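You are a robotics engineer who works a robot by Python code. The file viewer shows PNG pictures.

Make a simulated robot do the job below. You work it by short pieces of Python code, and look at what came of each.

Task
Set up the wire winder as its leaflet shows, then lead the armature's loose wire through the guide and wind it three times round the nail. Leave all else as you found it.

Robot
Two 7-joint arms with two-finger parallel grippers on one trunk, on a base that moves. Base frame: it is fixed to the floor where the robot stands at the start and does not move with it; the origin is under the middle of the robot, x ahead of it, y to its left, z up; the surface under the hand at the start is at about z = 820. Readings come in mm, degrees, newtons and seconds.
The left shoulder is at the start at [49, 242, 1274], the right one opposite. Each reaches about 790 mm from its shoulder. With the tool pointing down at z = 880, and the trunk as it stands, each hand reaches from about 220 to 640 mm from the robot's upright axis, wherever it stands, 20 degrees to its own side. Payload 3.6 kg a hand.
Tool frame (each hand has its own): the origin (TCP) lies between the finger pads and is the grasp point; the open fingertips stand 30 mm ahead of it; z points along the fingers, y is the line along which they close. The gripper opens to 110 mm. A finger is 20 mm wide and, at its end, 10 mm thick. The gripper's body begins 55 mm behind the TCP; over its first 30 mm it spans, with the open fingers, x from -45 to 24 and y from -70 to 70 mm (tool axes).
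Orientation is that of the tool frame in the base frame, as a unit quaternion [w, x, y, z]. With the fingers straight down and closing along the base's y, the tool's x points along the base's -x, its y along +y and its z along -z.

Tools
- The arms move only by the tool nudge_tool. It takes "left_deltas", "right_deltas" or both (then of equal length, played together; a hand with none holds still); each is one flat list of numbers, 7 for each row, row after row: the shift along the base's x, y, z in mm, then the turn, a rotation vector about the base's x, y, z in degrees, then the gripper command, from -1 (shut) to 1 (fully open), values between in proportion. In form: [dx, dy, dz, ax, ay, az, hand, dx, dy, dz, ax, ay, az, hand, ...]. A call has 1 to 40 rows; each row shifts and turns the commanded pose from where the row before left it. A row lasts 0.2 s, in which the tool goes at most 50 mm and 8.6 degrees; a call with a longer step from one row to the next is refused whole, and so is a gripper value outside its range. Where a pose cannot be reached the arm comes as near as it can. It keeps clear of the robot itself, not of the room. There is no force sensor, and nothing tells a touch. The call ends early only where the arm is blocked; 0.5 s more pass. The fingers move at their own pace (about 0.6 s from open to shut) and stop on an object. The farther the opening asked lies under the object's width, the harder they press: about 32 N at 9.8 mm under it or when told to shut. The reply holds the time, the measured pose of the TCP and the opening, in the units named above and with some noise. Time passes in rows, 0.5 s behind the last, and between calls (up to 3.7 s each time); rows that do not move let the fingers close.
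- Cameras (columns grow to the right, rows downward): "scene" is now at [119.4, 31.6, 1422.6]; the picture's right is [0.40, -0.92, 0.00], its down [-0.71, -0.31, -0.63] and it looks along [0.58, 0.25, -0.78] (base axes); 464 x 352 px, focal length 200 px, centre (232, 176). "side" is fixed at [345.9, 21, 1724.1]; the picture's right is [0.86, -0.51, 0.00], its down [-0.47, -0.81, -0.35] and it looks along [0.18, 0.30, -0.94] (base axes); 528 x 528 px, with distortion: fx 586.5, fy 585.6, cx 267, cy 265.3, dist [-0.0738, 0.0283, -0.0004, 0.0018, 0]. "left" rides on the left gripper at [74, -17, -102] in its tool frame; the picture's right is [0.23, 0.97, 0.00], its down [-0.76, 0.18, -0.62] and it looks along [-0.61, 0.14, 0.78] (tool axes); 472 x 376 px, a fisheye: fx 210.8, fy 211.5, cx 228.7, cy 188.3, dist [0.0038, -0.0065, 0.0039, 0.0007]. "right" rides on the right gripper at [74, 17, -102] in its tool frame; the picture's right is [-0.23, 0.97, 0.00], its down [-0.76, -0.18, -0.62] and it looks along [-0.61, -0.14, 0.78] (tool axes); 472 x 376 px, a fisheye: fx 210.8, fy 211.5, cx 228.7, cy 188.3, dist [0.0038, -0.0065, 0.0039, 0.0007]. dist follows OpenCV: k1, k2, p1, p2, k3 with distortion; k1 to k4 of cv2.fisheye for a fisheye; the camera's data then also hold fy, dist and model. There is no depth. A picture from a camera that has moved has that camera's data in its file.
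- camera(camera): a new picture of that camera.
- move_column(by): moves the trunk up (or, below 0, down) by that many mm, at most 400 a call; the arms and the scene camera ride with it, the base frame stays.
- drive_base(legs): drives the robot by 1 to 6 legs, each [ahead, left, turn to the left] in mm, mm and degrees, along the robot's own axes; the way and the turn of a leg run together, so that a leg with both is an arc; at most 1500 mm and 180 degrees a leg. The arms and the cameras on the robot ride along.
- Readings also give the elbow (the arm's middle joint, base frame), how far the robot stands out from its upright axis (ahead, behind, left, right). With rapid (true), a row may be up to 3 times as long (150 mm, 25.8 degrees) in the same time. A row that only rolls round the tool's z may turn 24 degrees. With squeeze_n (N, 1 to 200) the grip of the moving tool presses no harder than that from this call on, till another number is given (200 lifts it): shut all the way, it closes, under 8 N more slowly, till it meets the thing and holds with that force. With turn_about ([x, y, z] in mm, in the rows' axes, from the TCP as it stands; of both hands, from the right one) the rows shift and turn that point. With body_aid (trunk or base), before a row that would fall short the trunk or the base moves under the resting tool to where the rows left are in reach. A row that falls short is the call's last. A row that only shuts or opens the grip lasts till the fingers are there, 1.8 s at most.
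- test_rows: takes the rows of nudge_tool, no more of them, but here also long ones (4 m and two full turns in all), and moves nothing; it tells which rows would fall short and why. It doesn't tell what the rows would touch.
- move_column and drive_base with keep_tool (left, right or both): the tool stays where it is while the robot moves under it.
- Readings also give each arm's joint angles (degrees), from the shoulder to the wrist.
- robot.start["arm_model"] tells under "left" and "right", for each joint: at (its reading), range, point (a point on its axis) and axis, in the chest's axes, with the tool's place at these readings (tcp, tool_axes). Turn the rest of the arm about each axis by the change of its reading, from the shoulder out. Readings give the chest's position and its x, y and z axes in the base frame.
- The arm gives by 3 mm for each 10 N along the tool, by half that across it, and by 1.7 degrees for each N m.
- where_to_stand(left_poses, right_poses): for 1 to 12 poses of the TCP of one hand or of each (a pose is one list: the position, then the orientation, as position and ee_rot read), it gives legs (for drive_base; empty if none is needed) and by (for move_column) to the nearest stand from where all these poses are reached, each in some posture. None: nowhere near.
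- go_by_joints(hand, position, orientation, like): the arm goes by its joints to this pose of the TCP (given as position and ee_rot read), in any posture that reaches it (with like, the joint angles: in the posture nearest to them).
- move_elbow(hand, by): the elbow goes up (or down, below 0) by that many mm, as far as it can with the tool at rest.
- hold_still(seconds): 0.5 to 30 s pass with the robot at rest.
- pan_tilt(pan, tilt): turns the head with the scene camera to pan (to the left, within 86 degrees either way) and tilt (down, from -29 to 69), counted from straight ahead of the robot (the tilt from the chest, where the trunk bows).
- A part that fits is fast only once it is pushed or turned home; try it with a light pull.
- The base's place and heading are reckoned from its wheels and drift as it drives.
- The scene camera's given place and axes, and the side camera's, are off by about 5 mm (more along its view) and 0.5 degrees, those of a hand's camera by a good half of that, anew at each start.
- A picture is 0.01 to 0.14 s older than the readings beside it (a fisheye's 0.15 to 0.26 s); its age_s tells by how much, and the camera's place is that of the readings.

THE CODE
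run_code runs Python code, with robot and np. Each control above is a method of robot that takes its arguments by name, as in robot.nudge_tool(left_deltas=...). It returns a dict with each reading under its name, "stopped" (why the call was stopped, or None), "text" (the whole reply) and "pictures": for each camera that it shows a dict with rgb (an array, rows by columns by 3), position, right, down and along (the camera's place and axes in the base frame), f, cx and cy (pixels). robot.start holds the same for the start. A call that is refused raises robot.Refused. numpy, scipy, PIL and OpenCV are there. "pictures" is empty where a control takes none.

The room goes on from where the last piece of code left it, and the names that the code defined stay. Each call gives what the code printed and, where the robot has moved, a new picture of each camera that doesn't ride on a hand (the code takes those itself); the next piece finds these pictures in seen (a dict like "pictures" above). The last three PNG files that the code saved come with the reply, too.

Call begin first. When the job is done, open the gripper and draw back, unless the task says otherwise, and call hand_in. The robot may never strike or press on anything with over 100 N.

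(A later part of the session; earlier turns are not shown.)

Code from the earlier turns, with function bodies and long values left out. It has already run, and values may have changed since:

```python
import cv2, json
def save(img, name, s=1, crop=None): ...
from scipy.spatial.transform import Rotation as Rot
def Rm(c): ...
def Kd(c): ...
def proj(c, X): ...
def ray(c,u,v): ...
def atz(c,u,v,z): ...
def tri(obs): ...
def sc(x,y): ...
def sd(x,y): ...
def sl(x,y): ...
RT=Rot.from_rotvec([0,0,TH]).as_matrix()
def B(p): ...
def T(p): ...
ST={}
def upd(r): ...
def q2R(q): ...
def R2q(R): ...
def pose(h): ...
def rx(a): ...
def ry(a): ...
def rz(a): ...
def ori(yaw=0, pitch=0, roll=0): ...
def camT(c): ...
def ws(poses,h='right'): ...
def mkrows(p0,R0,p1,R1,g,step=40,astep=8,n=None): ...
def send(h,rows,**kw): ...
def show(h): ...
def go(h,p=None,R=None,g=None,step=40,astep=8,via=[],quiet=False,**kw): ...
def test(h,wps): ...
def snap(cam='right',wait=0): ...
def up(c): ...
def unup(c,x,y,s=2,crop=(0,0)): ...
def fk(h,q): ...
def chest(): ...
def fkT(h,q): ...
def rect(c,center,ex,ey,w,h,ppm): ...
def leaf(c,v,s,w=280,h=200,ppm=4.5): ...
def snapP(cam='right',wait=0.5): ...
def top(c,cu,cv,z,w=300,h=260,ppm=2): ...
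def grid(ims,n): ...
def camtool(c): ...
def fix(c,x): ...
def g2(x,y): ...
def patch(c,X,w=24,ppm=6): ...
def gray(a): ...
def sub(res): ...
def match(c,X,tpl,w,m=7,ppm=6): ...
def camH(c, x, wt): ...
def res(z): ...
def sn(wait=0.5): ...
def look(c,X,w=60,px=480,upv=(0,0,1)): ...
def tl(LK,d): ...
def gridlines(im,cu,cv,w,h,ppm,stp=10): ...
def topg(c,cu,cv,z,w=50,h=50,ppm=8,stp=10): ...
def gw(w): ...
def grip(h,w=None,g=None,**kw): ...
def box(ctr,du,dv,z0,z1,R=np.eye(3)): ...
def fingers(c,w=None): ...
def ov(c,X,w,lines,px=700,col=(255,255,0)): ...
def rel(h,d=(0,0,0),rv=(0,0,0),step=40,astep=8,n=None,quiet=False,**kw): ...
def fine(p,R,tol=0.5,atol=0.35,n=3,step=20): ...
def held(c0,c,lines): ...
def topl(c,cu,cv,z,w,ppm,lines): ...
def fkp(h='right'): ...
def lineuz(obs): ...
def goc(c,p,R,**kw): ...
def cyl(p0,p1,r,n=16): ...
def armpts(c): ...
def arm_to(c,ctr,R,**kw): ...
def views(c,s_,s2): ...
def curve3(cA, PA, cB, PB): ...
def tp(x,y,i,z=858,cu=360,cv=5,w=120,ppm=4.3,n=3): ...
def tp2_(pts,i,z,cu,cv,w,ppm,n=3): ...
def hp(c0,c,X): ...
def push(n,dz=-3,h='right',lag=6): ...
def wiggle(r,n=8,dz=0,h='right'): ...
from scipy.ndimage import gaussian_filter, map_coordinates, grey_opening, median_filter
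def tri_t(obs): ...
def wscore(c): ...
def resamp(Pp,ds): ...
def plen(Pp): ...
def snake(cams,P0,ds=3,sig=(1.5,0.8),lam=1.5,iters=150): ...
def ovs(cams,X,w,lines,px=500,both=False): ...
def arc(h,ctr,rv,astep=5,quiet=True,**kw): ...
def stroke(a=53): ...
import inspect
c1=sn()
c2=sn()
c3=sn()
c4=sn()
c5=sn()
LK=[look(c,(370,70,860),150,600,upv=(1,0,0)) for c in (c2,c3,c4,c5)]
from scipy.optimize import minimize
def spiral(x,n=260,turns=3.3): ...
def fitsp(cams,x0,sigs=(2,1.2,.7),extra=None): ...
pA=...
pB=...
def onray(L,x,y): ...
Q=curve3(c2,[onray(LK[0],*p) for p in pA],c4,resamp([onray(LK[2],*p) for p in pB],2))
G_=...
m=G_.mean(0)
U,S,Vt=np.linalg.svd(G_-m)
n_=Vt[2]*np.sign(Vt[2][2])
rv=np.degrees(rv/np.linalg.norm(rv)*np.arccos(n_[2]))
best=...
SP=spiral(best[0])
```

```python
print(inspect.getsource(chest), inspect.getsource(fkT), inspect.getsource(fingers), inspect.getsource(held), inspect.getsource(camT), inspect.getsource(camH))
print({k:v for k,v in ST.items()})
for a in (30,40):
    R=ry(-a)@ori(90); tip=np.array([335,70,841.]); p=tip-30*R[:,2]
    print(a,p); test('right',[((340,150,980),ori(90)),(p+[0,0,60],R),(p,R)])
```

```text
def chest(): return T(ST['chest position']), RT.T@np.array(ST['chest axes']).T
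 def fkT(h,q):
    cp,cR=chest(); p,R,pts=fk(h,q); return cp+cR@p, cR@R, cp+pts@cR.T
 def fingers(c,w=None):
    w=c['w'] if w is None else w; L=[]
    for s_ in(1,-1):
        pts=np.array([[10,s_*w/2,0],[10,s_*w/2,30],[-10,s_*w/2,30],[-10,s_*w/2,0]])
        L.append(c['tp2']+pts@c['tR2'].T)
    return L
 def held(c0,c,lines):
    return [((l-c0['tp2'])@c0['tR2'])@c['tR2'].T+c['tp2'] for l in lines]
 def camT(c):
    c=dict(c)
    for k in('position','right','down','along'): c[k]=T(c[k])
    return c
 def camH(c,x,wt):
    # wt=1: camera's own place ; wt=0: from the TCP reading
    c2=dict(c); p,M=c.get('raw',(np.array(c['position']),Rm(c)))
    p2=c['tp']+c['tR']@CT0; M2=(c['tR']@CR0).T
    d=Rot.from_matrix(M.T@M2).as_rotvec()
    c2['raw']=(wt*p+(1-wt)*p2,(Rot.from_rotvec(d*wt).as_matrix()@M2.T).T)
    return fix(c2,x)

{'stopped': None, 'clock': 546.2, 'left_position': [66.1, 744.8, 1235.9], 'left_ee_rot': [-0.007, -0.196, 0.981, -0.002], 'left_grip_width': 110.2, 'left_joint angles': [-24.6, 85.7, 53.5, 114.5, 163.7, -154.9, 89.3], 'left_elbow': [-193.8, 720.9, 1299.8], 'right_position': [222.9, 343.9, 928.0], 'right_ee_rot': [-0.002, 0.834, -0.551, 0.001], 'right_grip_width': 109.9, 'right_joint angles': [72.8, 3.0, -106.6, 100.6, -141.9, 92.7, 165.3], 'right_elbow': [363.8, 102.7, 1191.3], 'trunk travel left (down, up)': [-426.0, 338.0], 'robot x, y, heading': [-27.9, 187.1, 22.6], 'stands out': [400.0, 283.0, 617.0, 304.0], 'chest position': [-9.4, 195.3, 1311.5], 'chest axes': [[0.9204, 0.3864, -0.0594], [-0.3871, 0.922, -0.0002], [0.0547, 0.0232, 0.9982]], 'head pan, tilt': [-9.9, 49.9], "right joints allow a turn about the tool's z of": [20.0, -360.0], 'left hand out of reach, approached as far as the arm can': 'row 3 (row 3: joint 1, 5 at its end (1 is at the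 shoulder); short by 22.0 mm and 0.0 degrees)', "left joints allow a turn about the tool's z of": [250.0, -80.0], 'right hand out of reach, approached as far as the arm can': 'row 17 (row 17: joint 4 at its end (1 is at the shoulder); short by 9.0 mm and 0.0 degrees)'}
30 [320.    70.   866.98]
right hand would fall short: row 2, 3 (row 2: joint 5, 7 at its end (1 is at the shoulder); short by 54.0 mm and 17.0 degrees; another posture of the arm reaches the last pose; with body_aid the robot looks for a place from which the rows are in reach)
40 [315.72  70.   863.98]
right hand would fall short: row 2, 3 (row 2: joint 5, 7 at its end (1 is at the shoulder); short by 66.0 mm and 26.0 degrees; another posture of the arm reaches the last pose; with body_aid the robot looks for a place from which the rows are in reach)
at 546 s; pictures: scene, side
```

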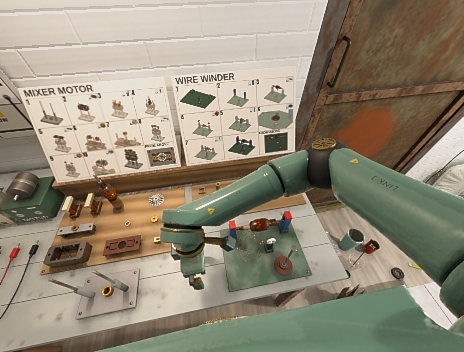

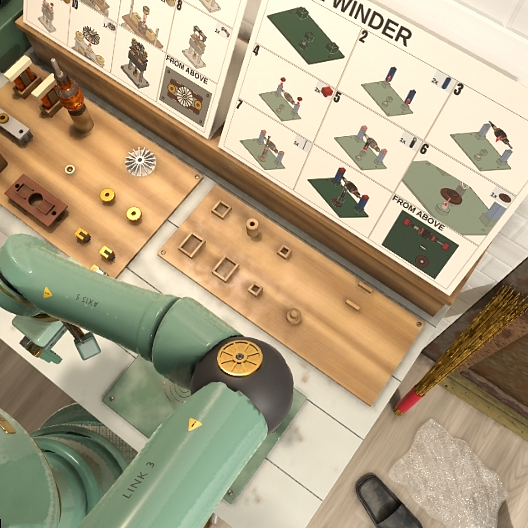

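```python
go('right',(380,120,1030),ori(90))
ims=[]
for pan in (86,-86):
    upd(robot.pan_tilt(pan=pan,tilt=55)); c=snap('scene'); ims.append(c['rgb'].copy())
    # footprint after backing up
    im=ims[-1]; th=np.linspace(0,2*np.pi,80)
    for (cu,col) in ((47,(255,255,0)),(-73,(255,0,0))):
        P_=np.stack([cu+300*np.cos(th),183+300*np.sin(th),0*th],1)
        ok=((P_-c['position'])@c['along'])>50
        for uv in proj(c,P_[ok]): cv2.circle(im,(int(uv[0]),int(uv[1])),1,col,-1)
upd(robot.pan_tilt(pan=-10,tilt=50))
save(np.hstack(ims),'b.png',2)
save(snap('left'),'c.png',2)
```

```text
right p [ 381.65  119.94 1031.9 ] yaw,pitch,roll [89.78  0.03  0.16] w 109.9 j [86.9, 25.0, -100.8, 118.7, -131.2, 97.2, 155.7]
at 554 s; pictures: scene, side, b.png, c.png
```

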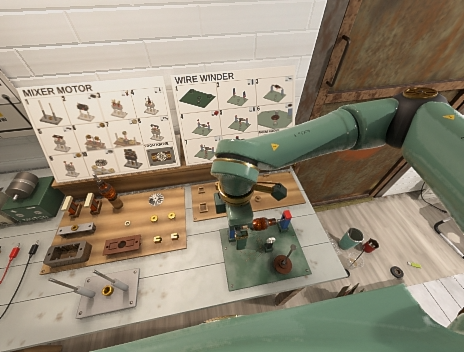

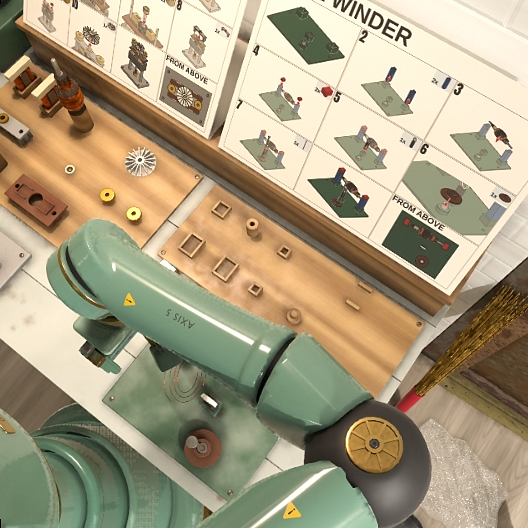

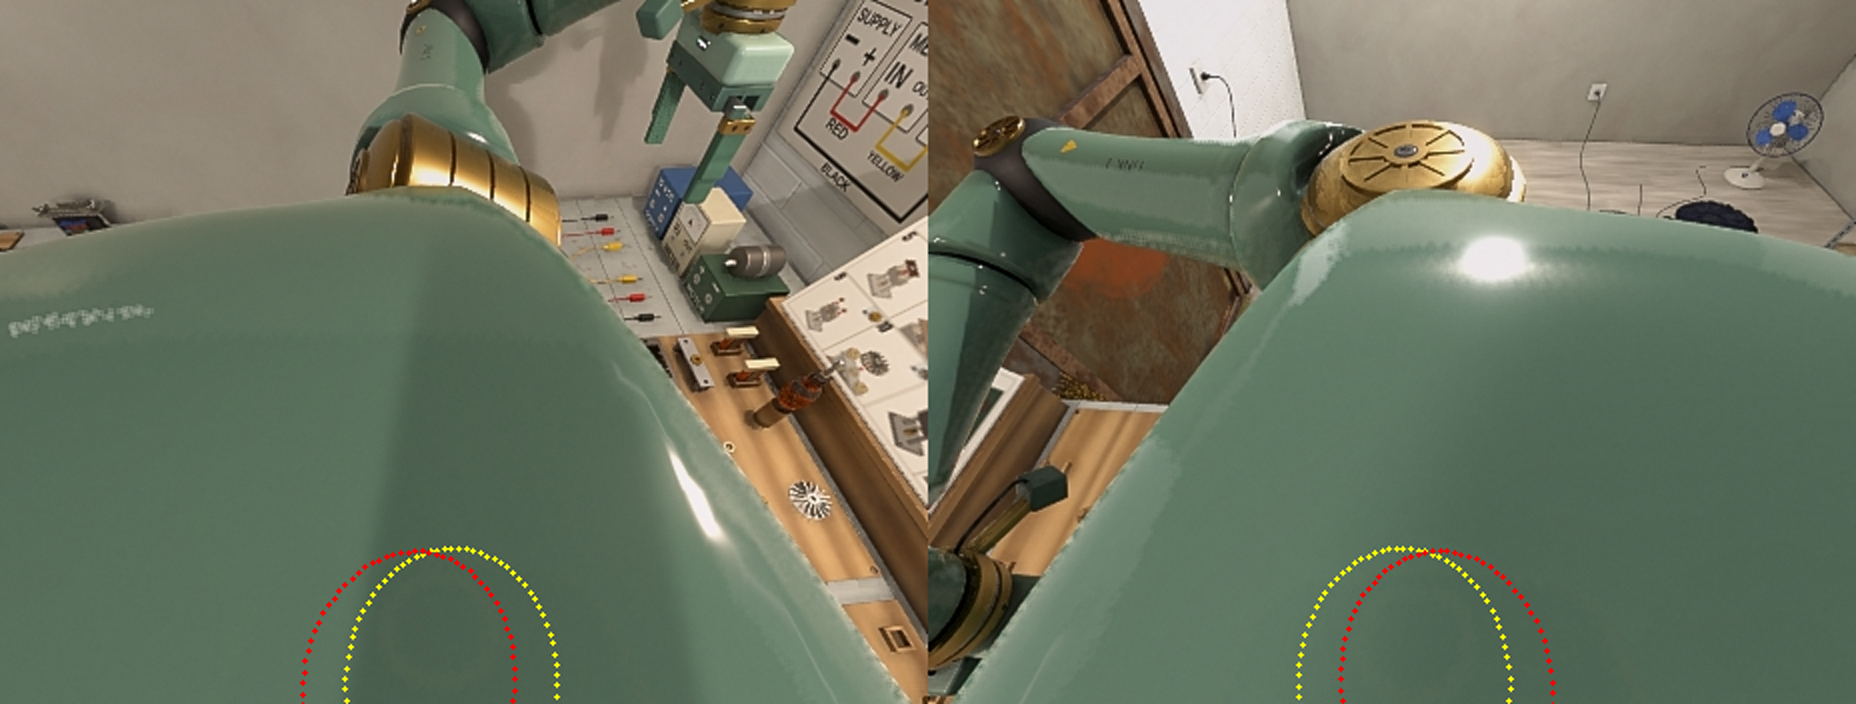

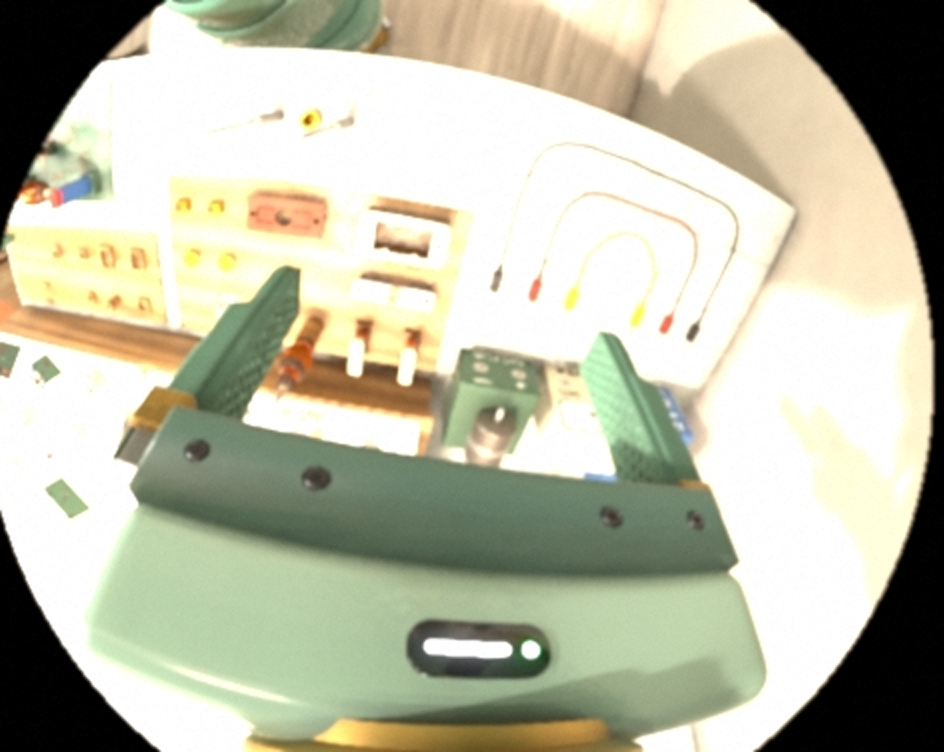

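```python
p,R=pose('left')
go('left',p,ori(-170),via=[(p,ori(-85))],astep=20)
def foot(c):
    im=c['rgb'].copy(); th=np.linspace(0,2*np.pi,80)
    for (cu,col) in ((47,(0,0,255)),(-73,(255,0,0))):
        P_=np.stack([cu+290*np.cos(th),183+290*np.sin(th),0*th],1)
        for uv in proj(c,P_): cv2.circle(im,(int(uv[0]),int(uv[1])),1,col,-1)
    return im
save(foot(snap('left',0.5)),'c.png',2)
```

```text
left p [ 350.91  660.08 1236.6 ] yaw,pitch,roll [-170.27   -0.11    0.03] w 110.2 j [-22.2, 84.6, 51.0, 115.2, 161.4, -153.6, -82.1]
at 557 s; pictures: scene, side, c.png
```

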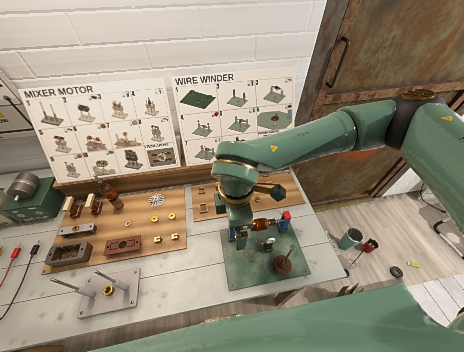

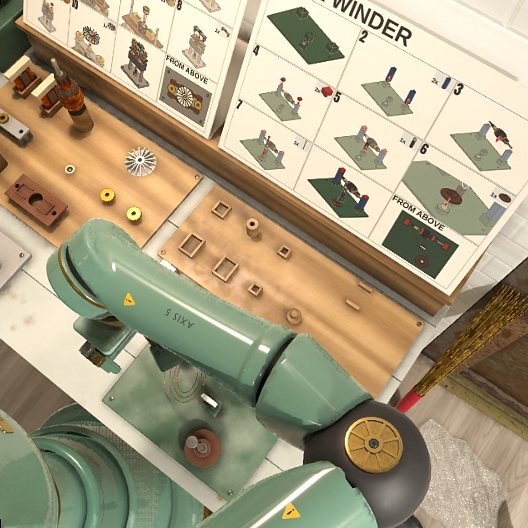

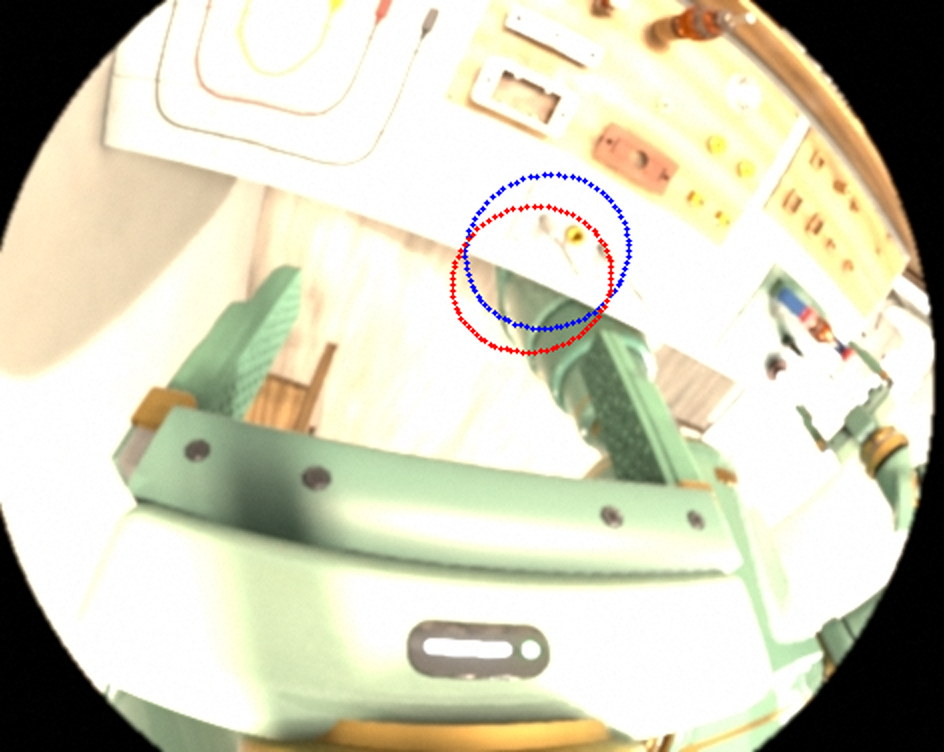

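```python
go('right',(385,60,1030),ori(90))
ca=sn()
p,R=pose('left'); go('left',p,ori(-85),astep=20)
r=upd(robot.drive_base(legs=[[-120,0,0]])); print(r['text'][:300])
go('right',(385,60,1030),ori(90))
cb=sn()
A=top(ca,370,30,828,260,260,3); B_=top(cb,370,30,828,260,260,3)
save(np.hstack([A,B_]),'b.png')
print(ca['position'],cb['position'],chest()[0])
```

```text
right p [ 384.51   57.84 1029.2 ] yaw,pitch,roll [90.26  0.51  0.06] w 109.9 j [86.9, 36.8, -102.5, 123.7, -131.7, 94.4, 149.8]
left p [ 350.65  661.27 1235.  ] yaw,pitch,roll [-85.     0.22  -0.14] w 110.2 j [-31.9, 85.1, 59.8, 115.0, 159.9, -150.9, 0.6]
clock: 561.4
left_position: [-45.0, 699.0, 1234.2]
left_ee_rot: [0.001, 0.517, 0.856, -0.003]
left_grip_width: 110.2
left_joint angles: [-31.8, 85.2, 59.6, 115.0, 159.6, -150.6, 0.3]
left_elbow: [-312.2, 669.2, 1306.1]
right_position: [219.7, 157.6, 1028.8]
right_ee_rot: [0.0, 0.835, -0.551, -0.005]
right p [ 383.66   59.93 1032.2 ] yaw,pitch,roll [90.1  -0.29 -0.19] w 109.9 j [88.4, 29.3, -100.5, 95.2, -123.4, 92.9, 129.1]
[ 369.35  -14.22 1131.73] [ 367.05  -11.98 1134.48] [ -56.42  183.3  1315.9 ]
at 563 s; pictures: scene, side, b.png
```

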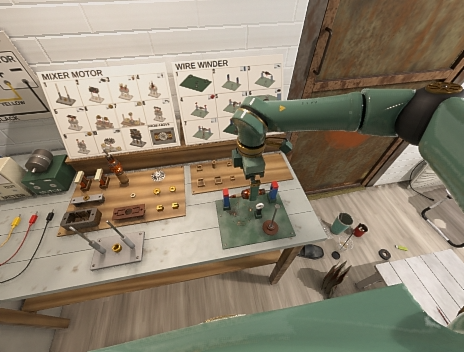

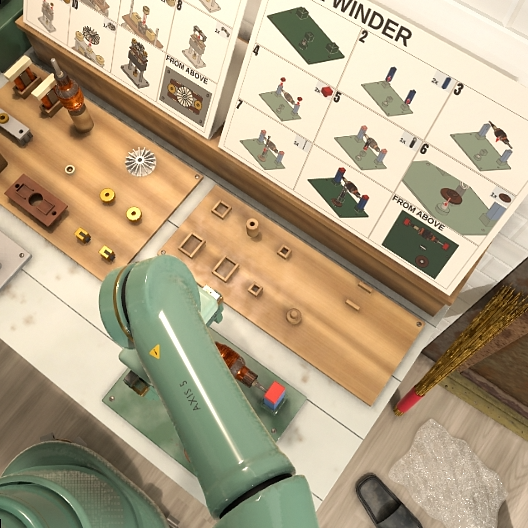

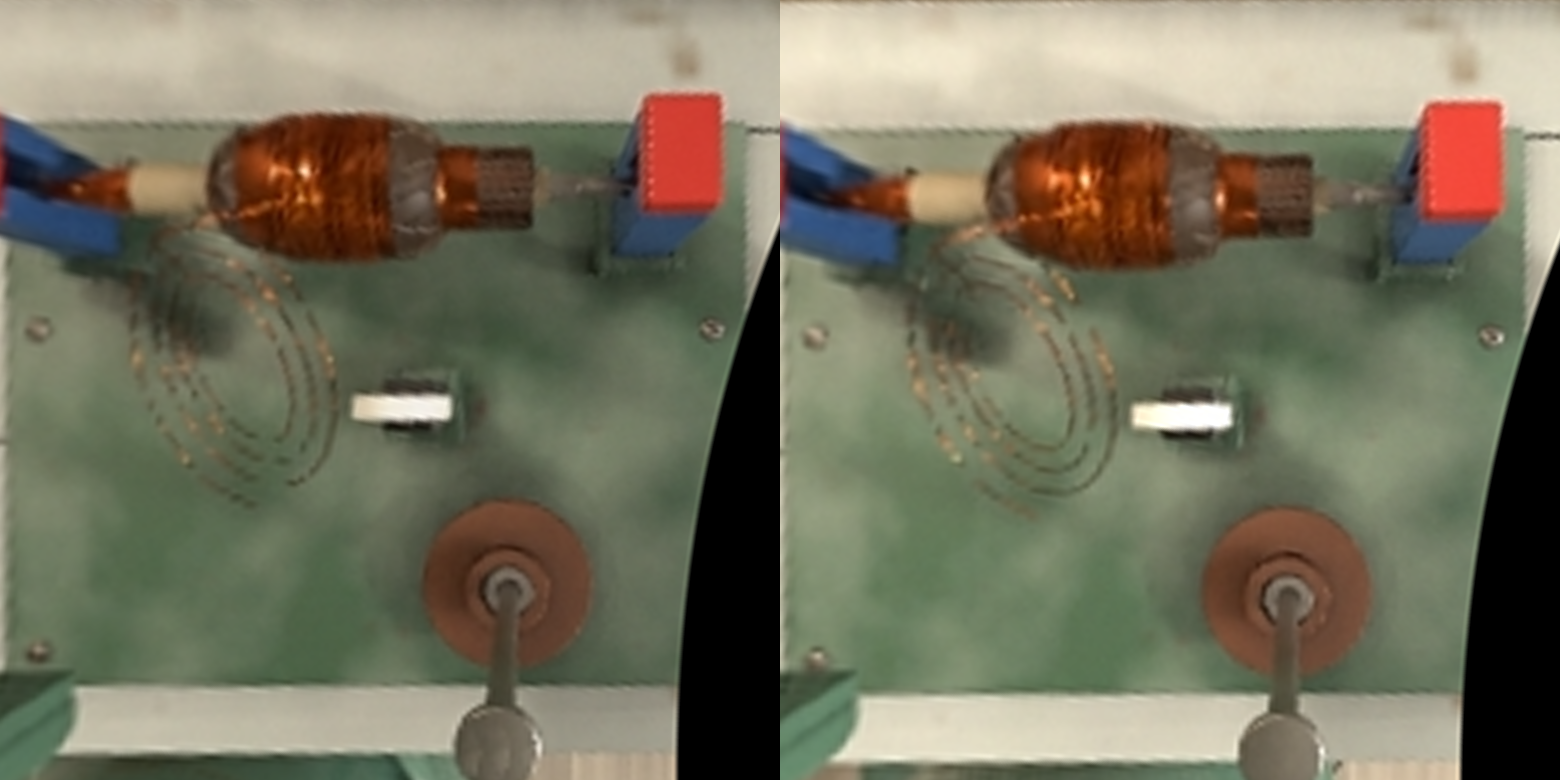

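```python
go('right',(340,110,1040),ori(-90),via=[((360,90,1040),ori(180))],astep=20,g=gw(20))
R=ry(-40)@ori(-90); tip=np.array([310,78,880.]); p=tip-30*R[:,2]
test('right',[(p,R),(p+[25,-8,-40],R)])
go('right',p,R)
c1=sn()
save(c1,'c.png',2)
save(look(c1,(345,75,845),120,800)[0],'b.png')
```

```text
Traceback (most recent call last):
  File "code117", line 1, in <module>
    go('right',(340,110,1040),ori(-90),via=[((360,90,1040),ori(180))],astep=20,g=gw(20))
    ~~^^^^^^^^^^^^^^^^^^^^^^^^^^^^^^^^^^^^^^^^^^^^^^^^^^^^^^^^^^^^^^^^^^^^^^^^^^^^^^^^^^
  File "code5", line 23, in go
    r=send(h,rows,**kw)
  File "code5", line 10, in send
    r=upd(robot.nudge_tool(**{h+'_deltas':[x for row in rows[i:i+40] for x in row]},**kw))
          ~~~~~~~~~~~~~~~~^^^^^^^^^^^^^^^^^^^^^^^^^^^^^^^^^^^^^^^^^^^^^^^^^^^^^^^^^^^^^^^
Refused: row 1 steps farther than a row can; nothing moved
at 563 s; pictures: scene, side
```

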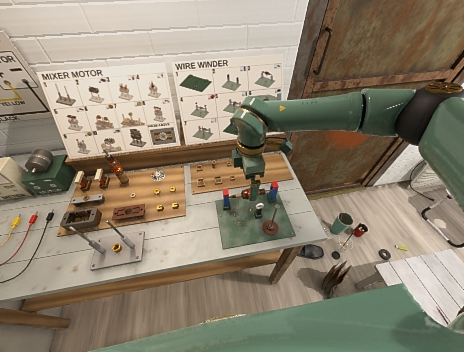

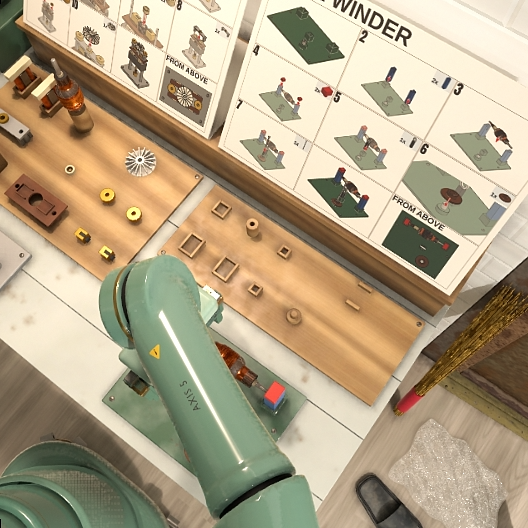

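```python
go('right',(340,110,1040),ori(-90),via=[((360,90,1040),ori(180))],g=gw(20))
R=ry(-40)@ori(-90); tip=np.array([310,78,880.]); p=tip-30*R[:,2]
test('right',[(p,R),(p+[25,-8,-40],R)])
```

```text
right p [ 341.68  109.36 1039.5 ] yaw,pitch,roll [-89.74   0.06  -0.1 ] w 19.7 j [101.9, 20.0, -117.2, 101.8, -107.9, 76.5, -32.8]
right hand would fall short: row 1, 2 (row 1: joint 3, 5 at its end (1 is at the shoulder); short by 38.0 mm and 10.0 degrees; another posture of the arm reaches the last pose; with body_aid the robot looks for a place from which the rows are in reach)
at 568 s; pictures: scene, side
```

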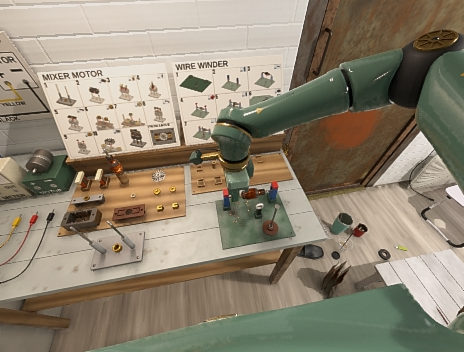

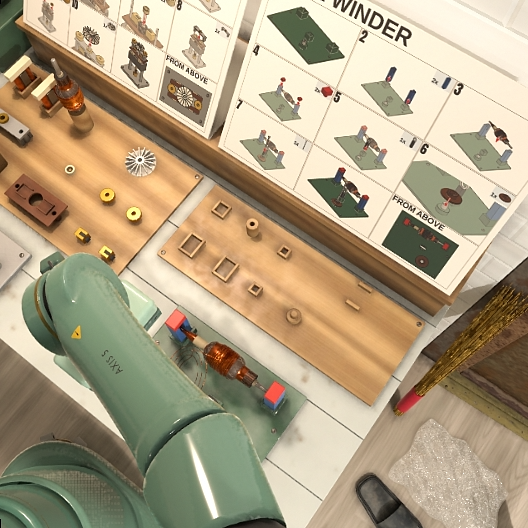

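```python
AM=robot.start['arm_model']
from scipy.optimize import least_squares
LO,HI=np.array(AM['right']['range']).T
def ik(h,p,R,q0,dc=(0,0,0),wq=0.0):
    p=np.array(p,float)-np.array(dc)
    def f(q):
        a,b,_=fkT(h,q); x=(q-(LO+HI)/2)/((HI-LO)/2)
        return np.r_[a-p,3*Rot.from_matrix(b@R.T).as_rotvec(degrees=True),0.5*x**6,wq*(q-q0)]
    r=least_squares(f,np.clip(q0,LO+1,HI-1),bounds=(LO,HI),max_nfev=60)
    return r.x,np.linalg.norm(r.fun[:6])
def iks(h,p,R,n=12,dc=(0,0,0),seed=0):
    rng=np.random.default_rng(seed); out=[]
    for i in range(n):
        q0=np.array(ST[h+'_joint angles']) if i==0 else rng.uniform(LO,HI)
        q,e=ik(h,p,R,q0,dc)
        if e<1 and not any(np.abs(q-o).max()<15 for o in out):
            out.append(q); print(i,np.round(q),'margin',round(np.minimum(q-LO,HI-q).min()),'elbow',np.round(fkT(h,q)[2][3]+dc))
    return out
R=ry(-40)@ori(-90); p=np.array([332,74,840.])-30*R[:,2]
for dz in (0,-100,-200):
    print(dz); iks('right',p,R,dc=(0,0,dz))
```

```text
0
1 [ 21.  28. -67. 106. 144.  87. -43.] margin 20 elbow [  62. -182. 1047.]
4 [ -1.  12. -37. 106.   2. -77. 155.] margin 17 elbow [ -37. -105. 1007.]
9 [  55.   29. -109.  106.   29.  -90. -138.] margin 34 elbow [ 180. -187. 1133.]
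10 [ -8.   0. -26. 106. 138.  71. -81.] margin 23 elbow [ -71.  -49. 1006.]
-100
1 [ 20.  26. -56. 123. 140. 108. -64.] margin 21 elbow [  61. -177.  944.]
9 [  38.   33.  -76.  123.   37. -109. -157.] margin 15 elbow [ 124. -207.  994.]
10 [ -2.   4. -31. 123. 131.  98. -92.] margin 21 elbow [-39. -68. 904.]
-200
0 [ 119.   11. -140.  135. -164.   80.   28.] margin 0 elbow [ 251. -102. 1230.]
1 [ 30.  24. -53. 135. 131. 138. -85.] margin 9 elbow [ 112. -164.  863.]
10 [   9.    1.  -32.  135.  115.  131. -114.] margin 9 elbow [ 20. -49. 810.]
at 568 s; pictures: none, as the robot has not moved
```

```python
def R2q(R):
    q=Rot.from_matrix(RT@R).as_quat(); return [float(q[3]),float(q[0]),float(q[1]),float(q[2])]
def gj(h,p,R,like=None):
    kw={} if like is None else dict(like=[float(x) for x in like])
    r=upd(robot.go_by_joints(hand=h,position=[float(x) for x in B(np.array(p,float))],orientation=R2q(R),**kw)); show(h); return r
go('right',(340,110,1120),ori(-90))
R=ry(-45)@ori(-90); p=np.array([320,90,1080.])
q,e=ik('right',p,R,np.array([55,29,-109,106,29,-90,-138.])); print(q,e,fkT('right',q)[2][3])
qq=q
for z in (1000,930,862):
    qq,e=ik('right',(310,76,z),R,qq); print(np.round(qq),e,fkT('right',qq)[2][3])
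for yaw,pp in ((-90,(320,80,930)),(-135,(310,110,930)),(-180,(310,150,940)),(-225,(310,220,950)),(-250,(290,350,980))):
    qq,e=ik('right',pp,ori(yaw),qq); print(yaw,np.round(qq),e,fkT('right',qq)[2][3])
```

```text
right p [ 339.51  111.15 1120.6 ] yaw,pitch,roll [-89.9  -0.    0. ] w 19.7 j [111.7, 22.1, -112.6, 104.9, -101.2, 84.6, -37.4]
[  85.17   29.59 -105.09  134.86   68.75 -118.62 -121.57] 0.0018505197454231341 [ 244.68 -188.77 1265.  ]
[  69.   33. -107.  130.   49. -113. -128.] 0.0004694261623356037 [ 213.18 -205.04 1192.37]
[  61.   31. -109.  119.   35. -104. -131.] 0.00020743937538515828 [ 195.27 -198.29 1154.54]
[  54.   29. -111.  107.   24.  -94. -133.] 0.00022292119311312255 [ 178.69 -184.35 1122.69]
-90 [  54.   28.  -77.  101.   91. -109. -166.] 0.0031521982997782427 [ 192.99 -179.46 1136.77]
-135 [  60.   24.  -85.  100.   92. -104. -117.] 0.0032898339825737453 [ 213.69 -160.8  1154.03]
-180 [  65.   18.  -90.   96.   94. -102.  -68.] 3.196570883080486e-05 [ 234.12 -126.45 1169.99]
-225 [  67.    5.  -91.   87.   97. -103.  -21.] 8.126261261656533e-05 [ 244.97  -59.85 1175.1 ]
-250 [  70.  -19.  -90.   63.  100. -105.    5.] 0.00354025511559756 [ 225.4    69.26 1198.02]
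at 569 s; pictures: scene, side
```

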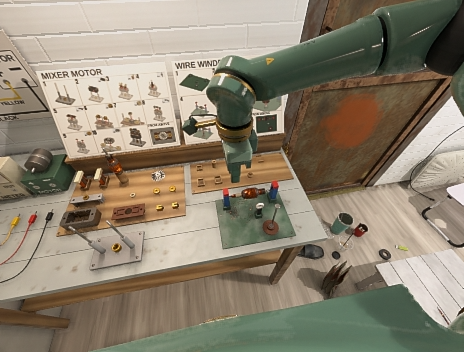

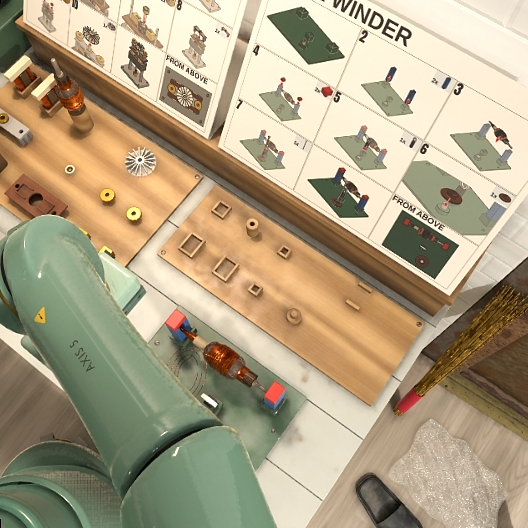

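```python
R=ry(-45)@ori(-90)
gj('right',(320,90,1080),R,like=q)
tip=np.array([310,78,885.]); p=tip-30*R[:,2]
test('right',[(p,R),(p+[25,-8,-45],R)])
```

```text
right p [ 320.63   89.59 1080.6 ] yaw,pitch,roll [-90.07  -0.19  44.88] w 19.7 j [87.0, 29.6, -105.9, 135.4, 69.4, -117.8, -120.9]
every row is in reach
at 574 s; pictures: scene, side
```

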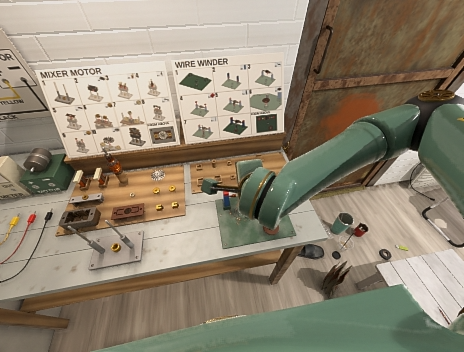

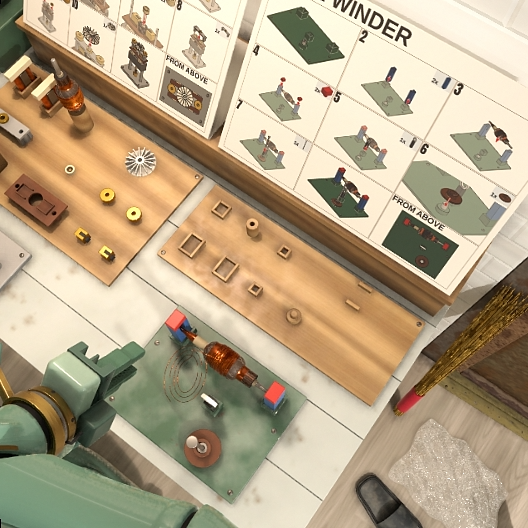

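```python
def got(tip,R,h='right',**kw): return go(h,np.array(tip,float)-30*R[:,2],R,**kw)
got((330,60,920),R); c1=sn()
got((300,50,870),R); c2=sn()
got((300,110,865),R); c3=sn()
cs=snap('side')
LK=[look(c,(340,80,845),80,600) for c in (c1,c2,c3,cs)]
save(grid([l[0] for l in LK],2),'b.png'); save(c2,'c.png',2)
```

```text
right p [308.6   60.59 940.9 ] yaw,pitch,roll [-89.69   0.24  44.94] w 19.7 j [72.6, 31.1, -120.2, 123.5, 39.0, -103.1, -123.1]
right p [276.96  49.42 890.9 ] yaw,pitch,roll [-90.11  -0.17  45.51] w 19.7 j [65.2, 30.9, -124.6, 119.9, 29.5, -103.3, -118.0]
right p [278.8  109.55 888.2 ] yaw,pitch,roll [-89.82  -0.12  44.75] w 19.7 j [61.8, 21.0, -119.4, 113.6, 36.0, -107.5, -118.5]
at 578 s; pictures: scene, side, b.png, c.png
```

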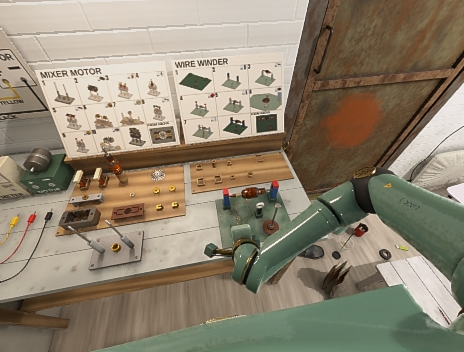

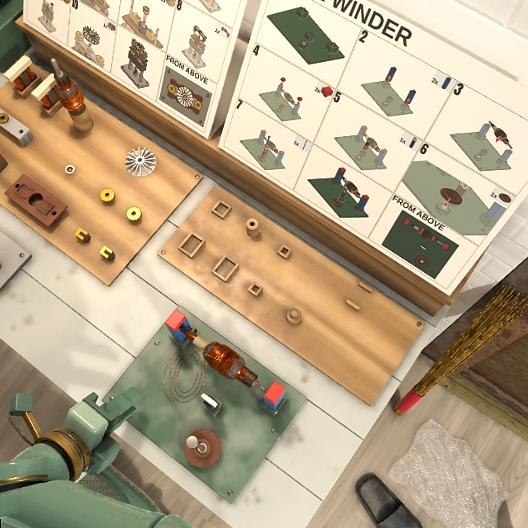

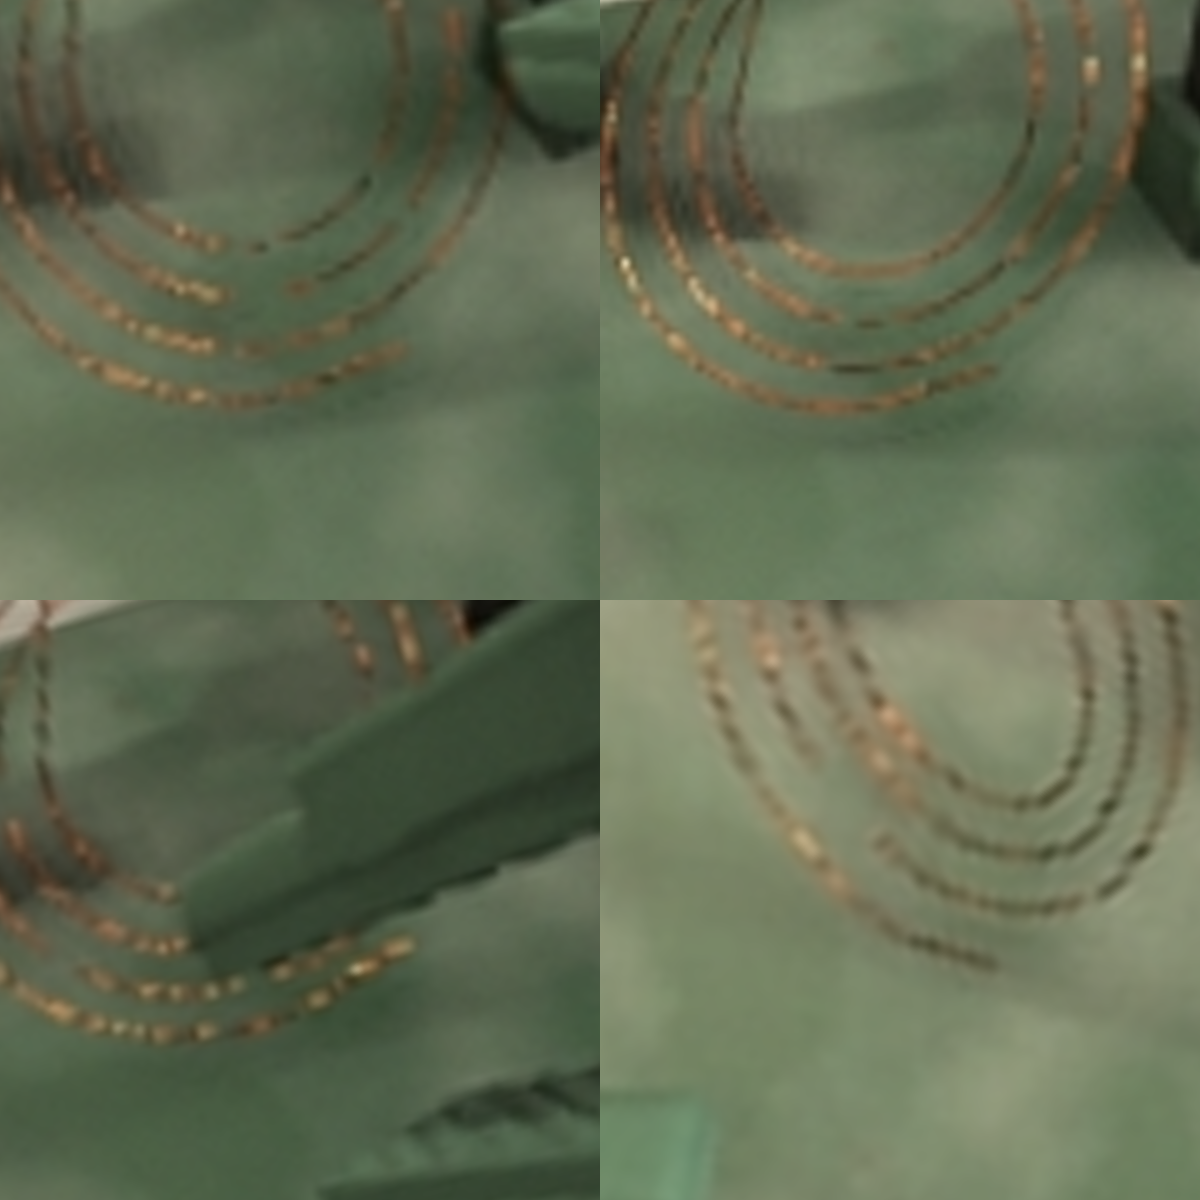

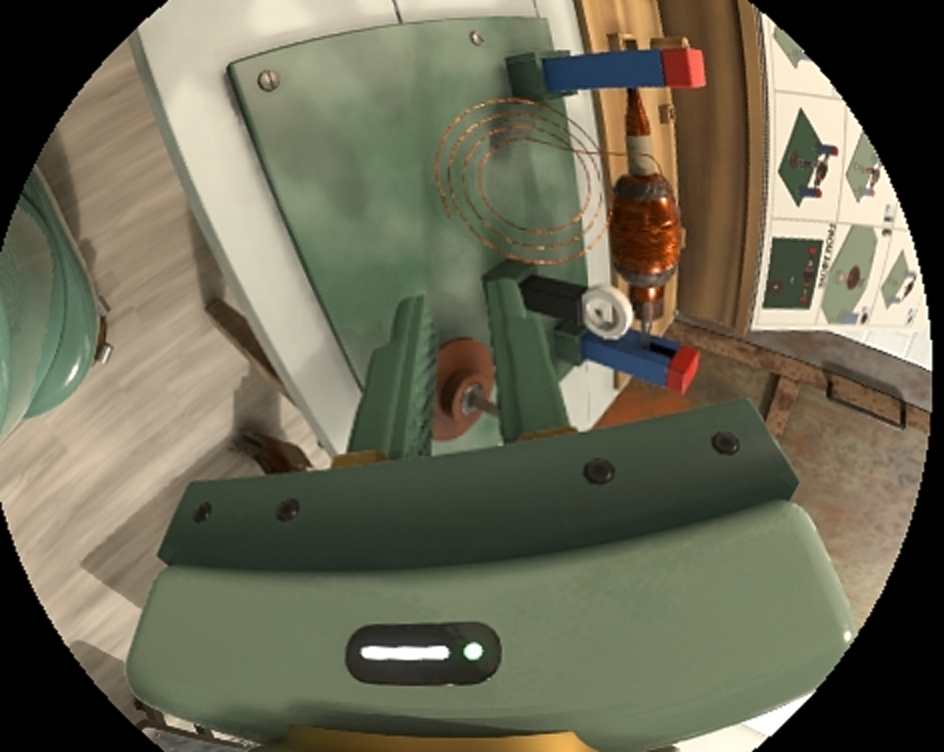

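```python
o=tl(LK,{'end':[(0,408,350),(1,398,370),(2,414,343)]})
A=[(408,350),(340,377),(280,396),(220,402),(160,392),(100,371),(45,335)]
Bq=[(398,370),(330,388),(280,402),(220,406),(160,394),(110,368),(70,335),(30,270)]
Cq=[(414,343),(350,382),(290,413),(230,429),(170,434),(110,427),(50,408),(0,372)]
def onr(L,pts): return np.array([onray(L,*p) for p in pts])
# match by a planar guess, then refine with the snake
E=o['end']; 
P0=np.array([E,E+[1.5,9,-4],E+[6,18,-7],E+[13,26,-9],E+[21,33,-10]])
W=snake([c1,c2,c3],P0,sig=(1.0,0.7)); print(W)
P1=np.array([E+[8,-12,11],E+[6,0,4],E+[8,10,0],E+[13,19,-3],E+[20,26,-5]])
W2=snake([c1,c2,c3],P1,sig=(1.0,0.7)); print(W2)
save(ovs([c1,c2,c3],(340,80,845),80,[W,W2],600),'b.png')
```

```text
end [328.43  69.88 839.66] [array([-0.2, -0.1]), array([0.1, 0.3]), array([ 0.1, -0.2])]
[[328.12  72.06 841.02]
 [329.55  73.78 839.09]
 [330.83  75.72 837.26]
 [331.95  77.86 835.56]
 [332.96  80.16 834.  ]
 [333.93  82.59 832.62]
 [334.98  85.08 831.43]
 [336.17  87.61 830.46]
 [337.58  90.09 829.71]
 [339.21  92.5  829.15]
 [341.02  94.79 828.75]
 [342.99  96.98 828.45]
 [345.08  99.06 828.24]
 [347.27 101.04 828.1 ]
 [349.54 102.93 828.02]]
[[337.49  56.51 848.58]
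 [337.03  58.61 846.43]
 [336.73  60.81 844.37]
 [336.61  63.13 842.42]
 [336.68  65.54 840.58]
 [336.93  68.02 838.86]
 [337.37  70.56 837.26]
 [337.98  73.15 835.8 ]
 [338.78  75.77 834.49]
 [339.76  78.4  833.36]
 [340.92  81.04 832.4 ]
 [342.25  83.64 831.61]
 [343.77  86.19 830.95]
 [345.48  88.63 830.38]
 [347.35  90.96 829.88]
 [349.36  93.19 829.41]]
at 578 s; pictures: b.png
```

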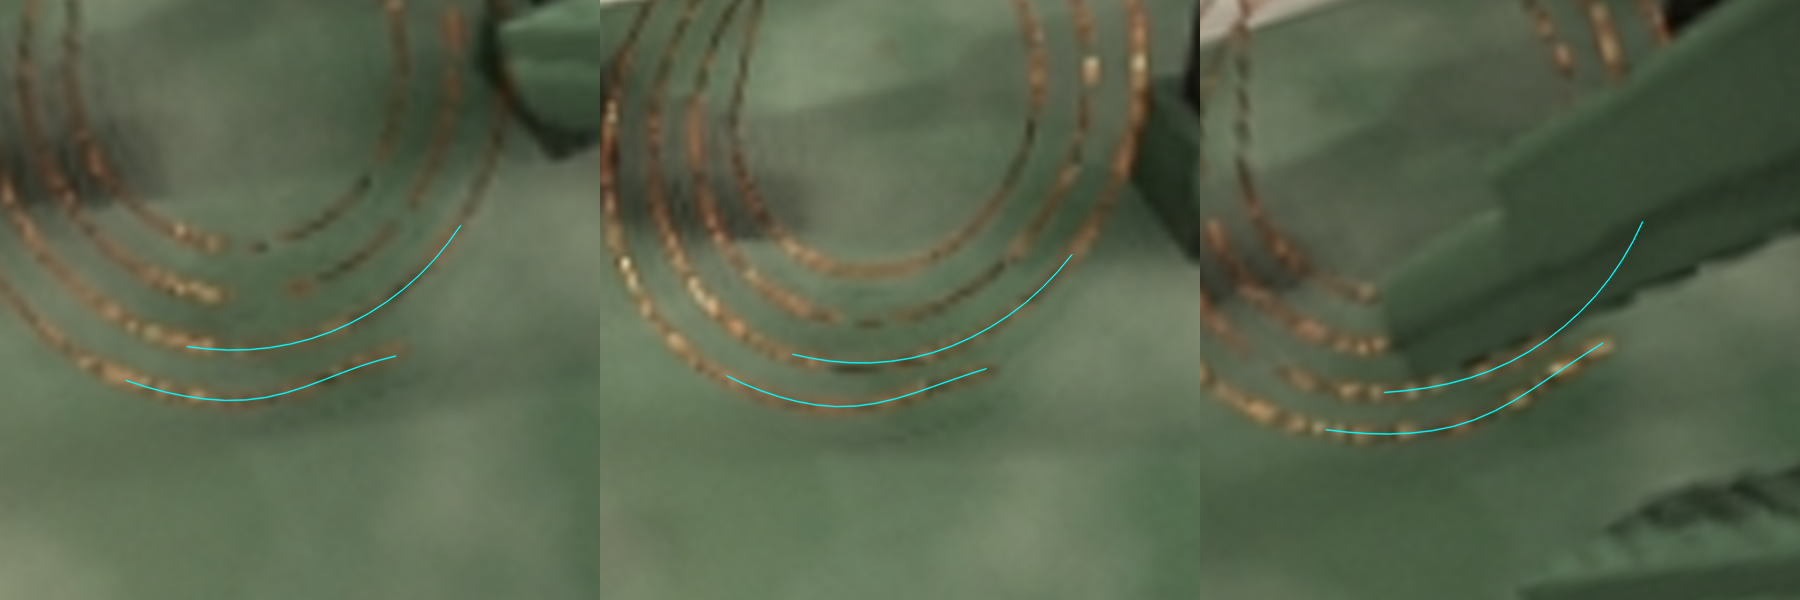

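```python
Rp=rz(-25)@ry(-32)@ori(-90); TIP=np.array([333.3,76.4,835.3])
test('right',[(TIP-70*Rp[:,2],Rp),(TIP-30*Rp[:,2],Rp)])
got(TIP-40*Rp[:,2],Rp,g=gw(5.5))
c=fine(TIP-45*Rp[:,2],Rp); c1=c
def ft(c): return c['tp2']+30*c['tR2'][:,2]
print(ft(c),c['w'])
save(ovs([c],(333,77,838),60,[W,W2]+fingers(c),700,both=True),'b.png')
```

```text
every row is in reach
right p [300.29  93.85 894.3 ] yaw,pitch,roll [-115.28    0.08   31.77] w 5.9 j [59.6, 20.5, -103.7, 107.3, 62.8, -116.1, -109.0]
fine 3 err [1.4  0.25 0.62] [-0.05  0.23 -0.29]
[327.36  79.91 848.59] 5.9
at 583 s; pictures: scene, side, b.png
```

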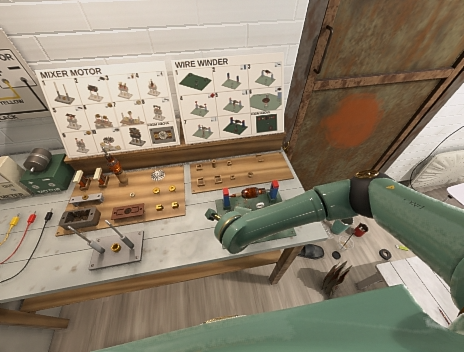

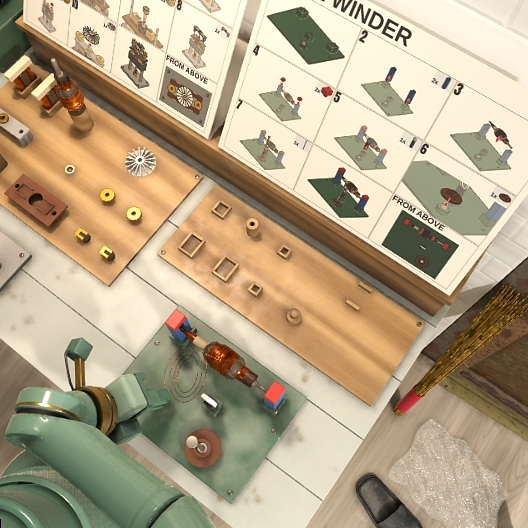

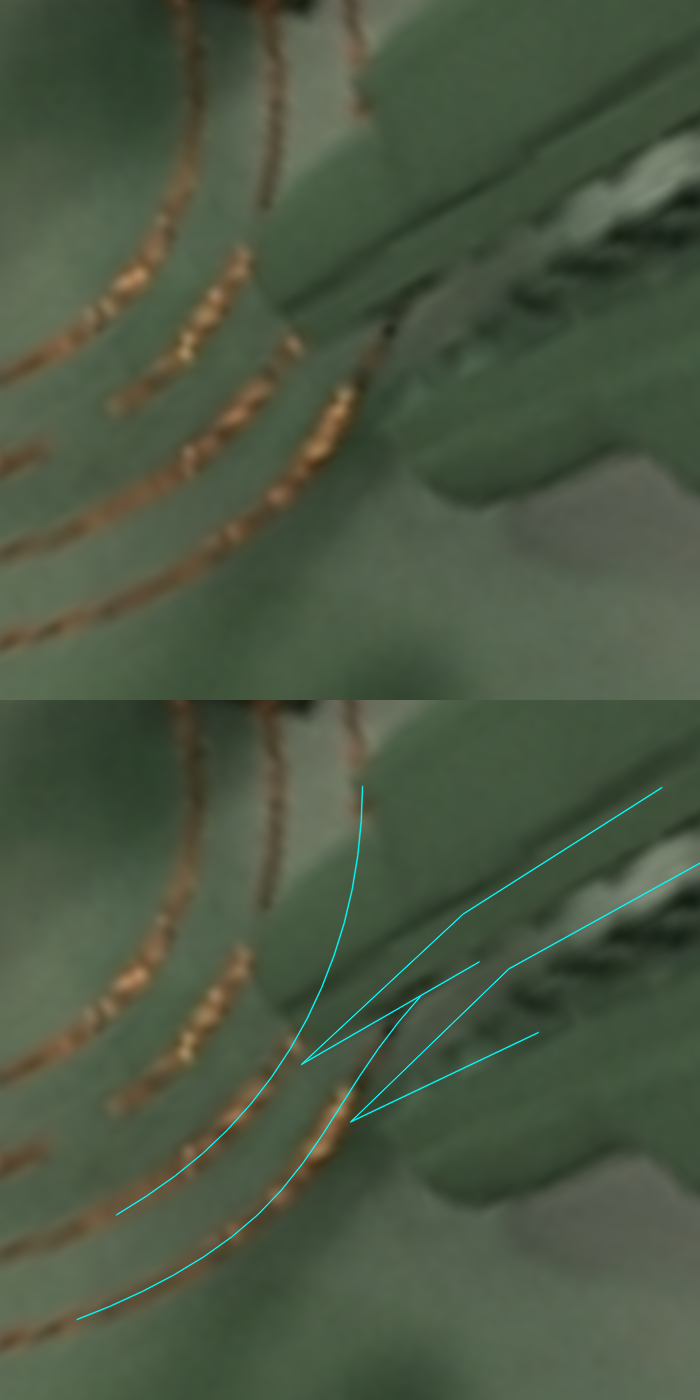

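```python
def tf(c,X): return (np.atleast_2d(X)-c['tp2'])@c['tR2']
print(tf(c,W[:6])); print(tf(c,W2[3:9]))
rel('right',8*Rp[:,2]-np.array([1.0,0.2,0.4]),step=4); c2=sn(); print(ft(c2))
rel('right',TIP-ft(c2)+0.5*Rp[:,2],step=3); c3=sn(); print(ft(c3))
print(tf(c3,W[:6])); print(tf(c3,W2[3:9]))
save(ovs([c2,c3],(333,77,838),60,[W,W2],700,both=True),'b.png')
```

```text
[[-6.76 -0.57 38.58]
 [-4.58 -1.1  40.51]
 [-2.28 -1.78 42.23]
 [ 0.14 -2.6  43.73]
 [ 2.65 -3.48 45.01]
 [ 5.26 -4.34 46.09]]
[[-11.21   9.93  43.46]
 [ -8.99   8.14  44.5 ]
 [ -6.63   6.53  45.52]
 [ -4.15   5.11  46.51]
 [ -1.54   3.87  47.46]
 [  1.17   2.85  48.36]]
right p [316.84  83.71 866.  ] yaw,pitch,roll [-115.28    0.08   31.77] w 5.9 j [58.8, 20.6, -105.2, 101.1, 57.2, -107.4, -114.6]
[330.36  77.08 840.98]
right p [319.28  82.79 861.1 ] yaw,pitch,roll [-115.28    0.08   31.77] w 5.9 j [58.6, 20.3, -105.5, 99.6, 56.1, -105.6, -115.6]
[332.89  76.23 835.28]
[[-5.83  0.87 23.81]
 [-3.66  0.33 25.73]
 [-1.35 -0.35 27.45]
 [ 1.07 -1.16 28.95]
 [ 3.59 -2.04 30.22]
 [ 6.2  -2.9  31.31]]
[[-10.27  11.37  28.68]
 [ -8.06   9.58  29.73]
 [ -5.7    7.97  30.75]
 [ -3.21   6.55  31.73]
 [ -0.61   5.31  32.68]
 [  2.1    4.28  33.57]]
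at 586 s; pictures: scene, side, b.png
```

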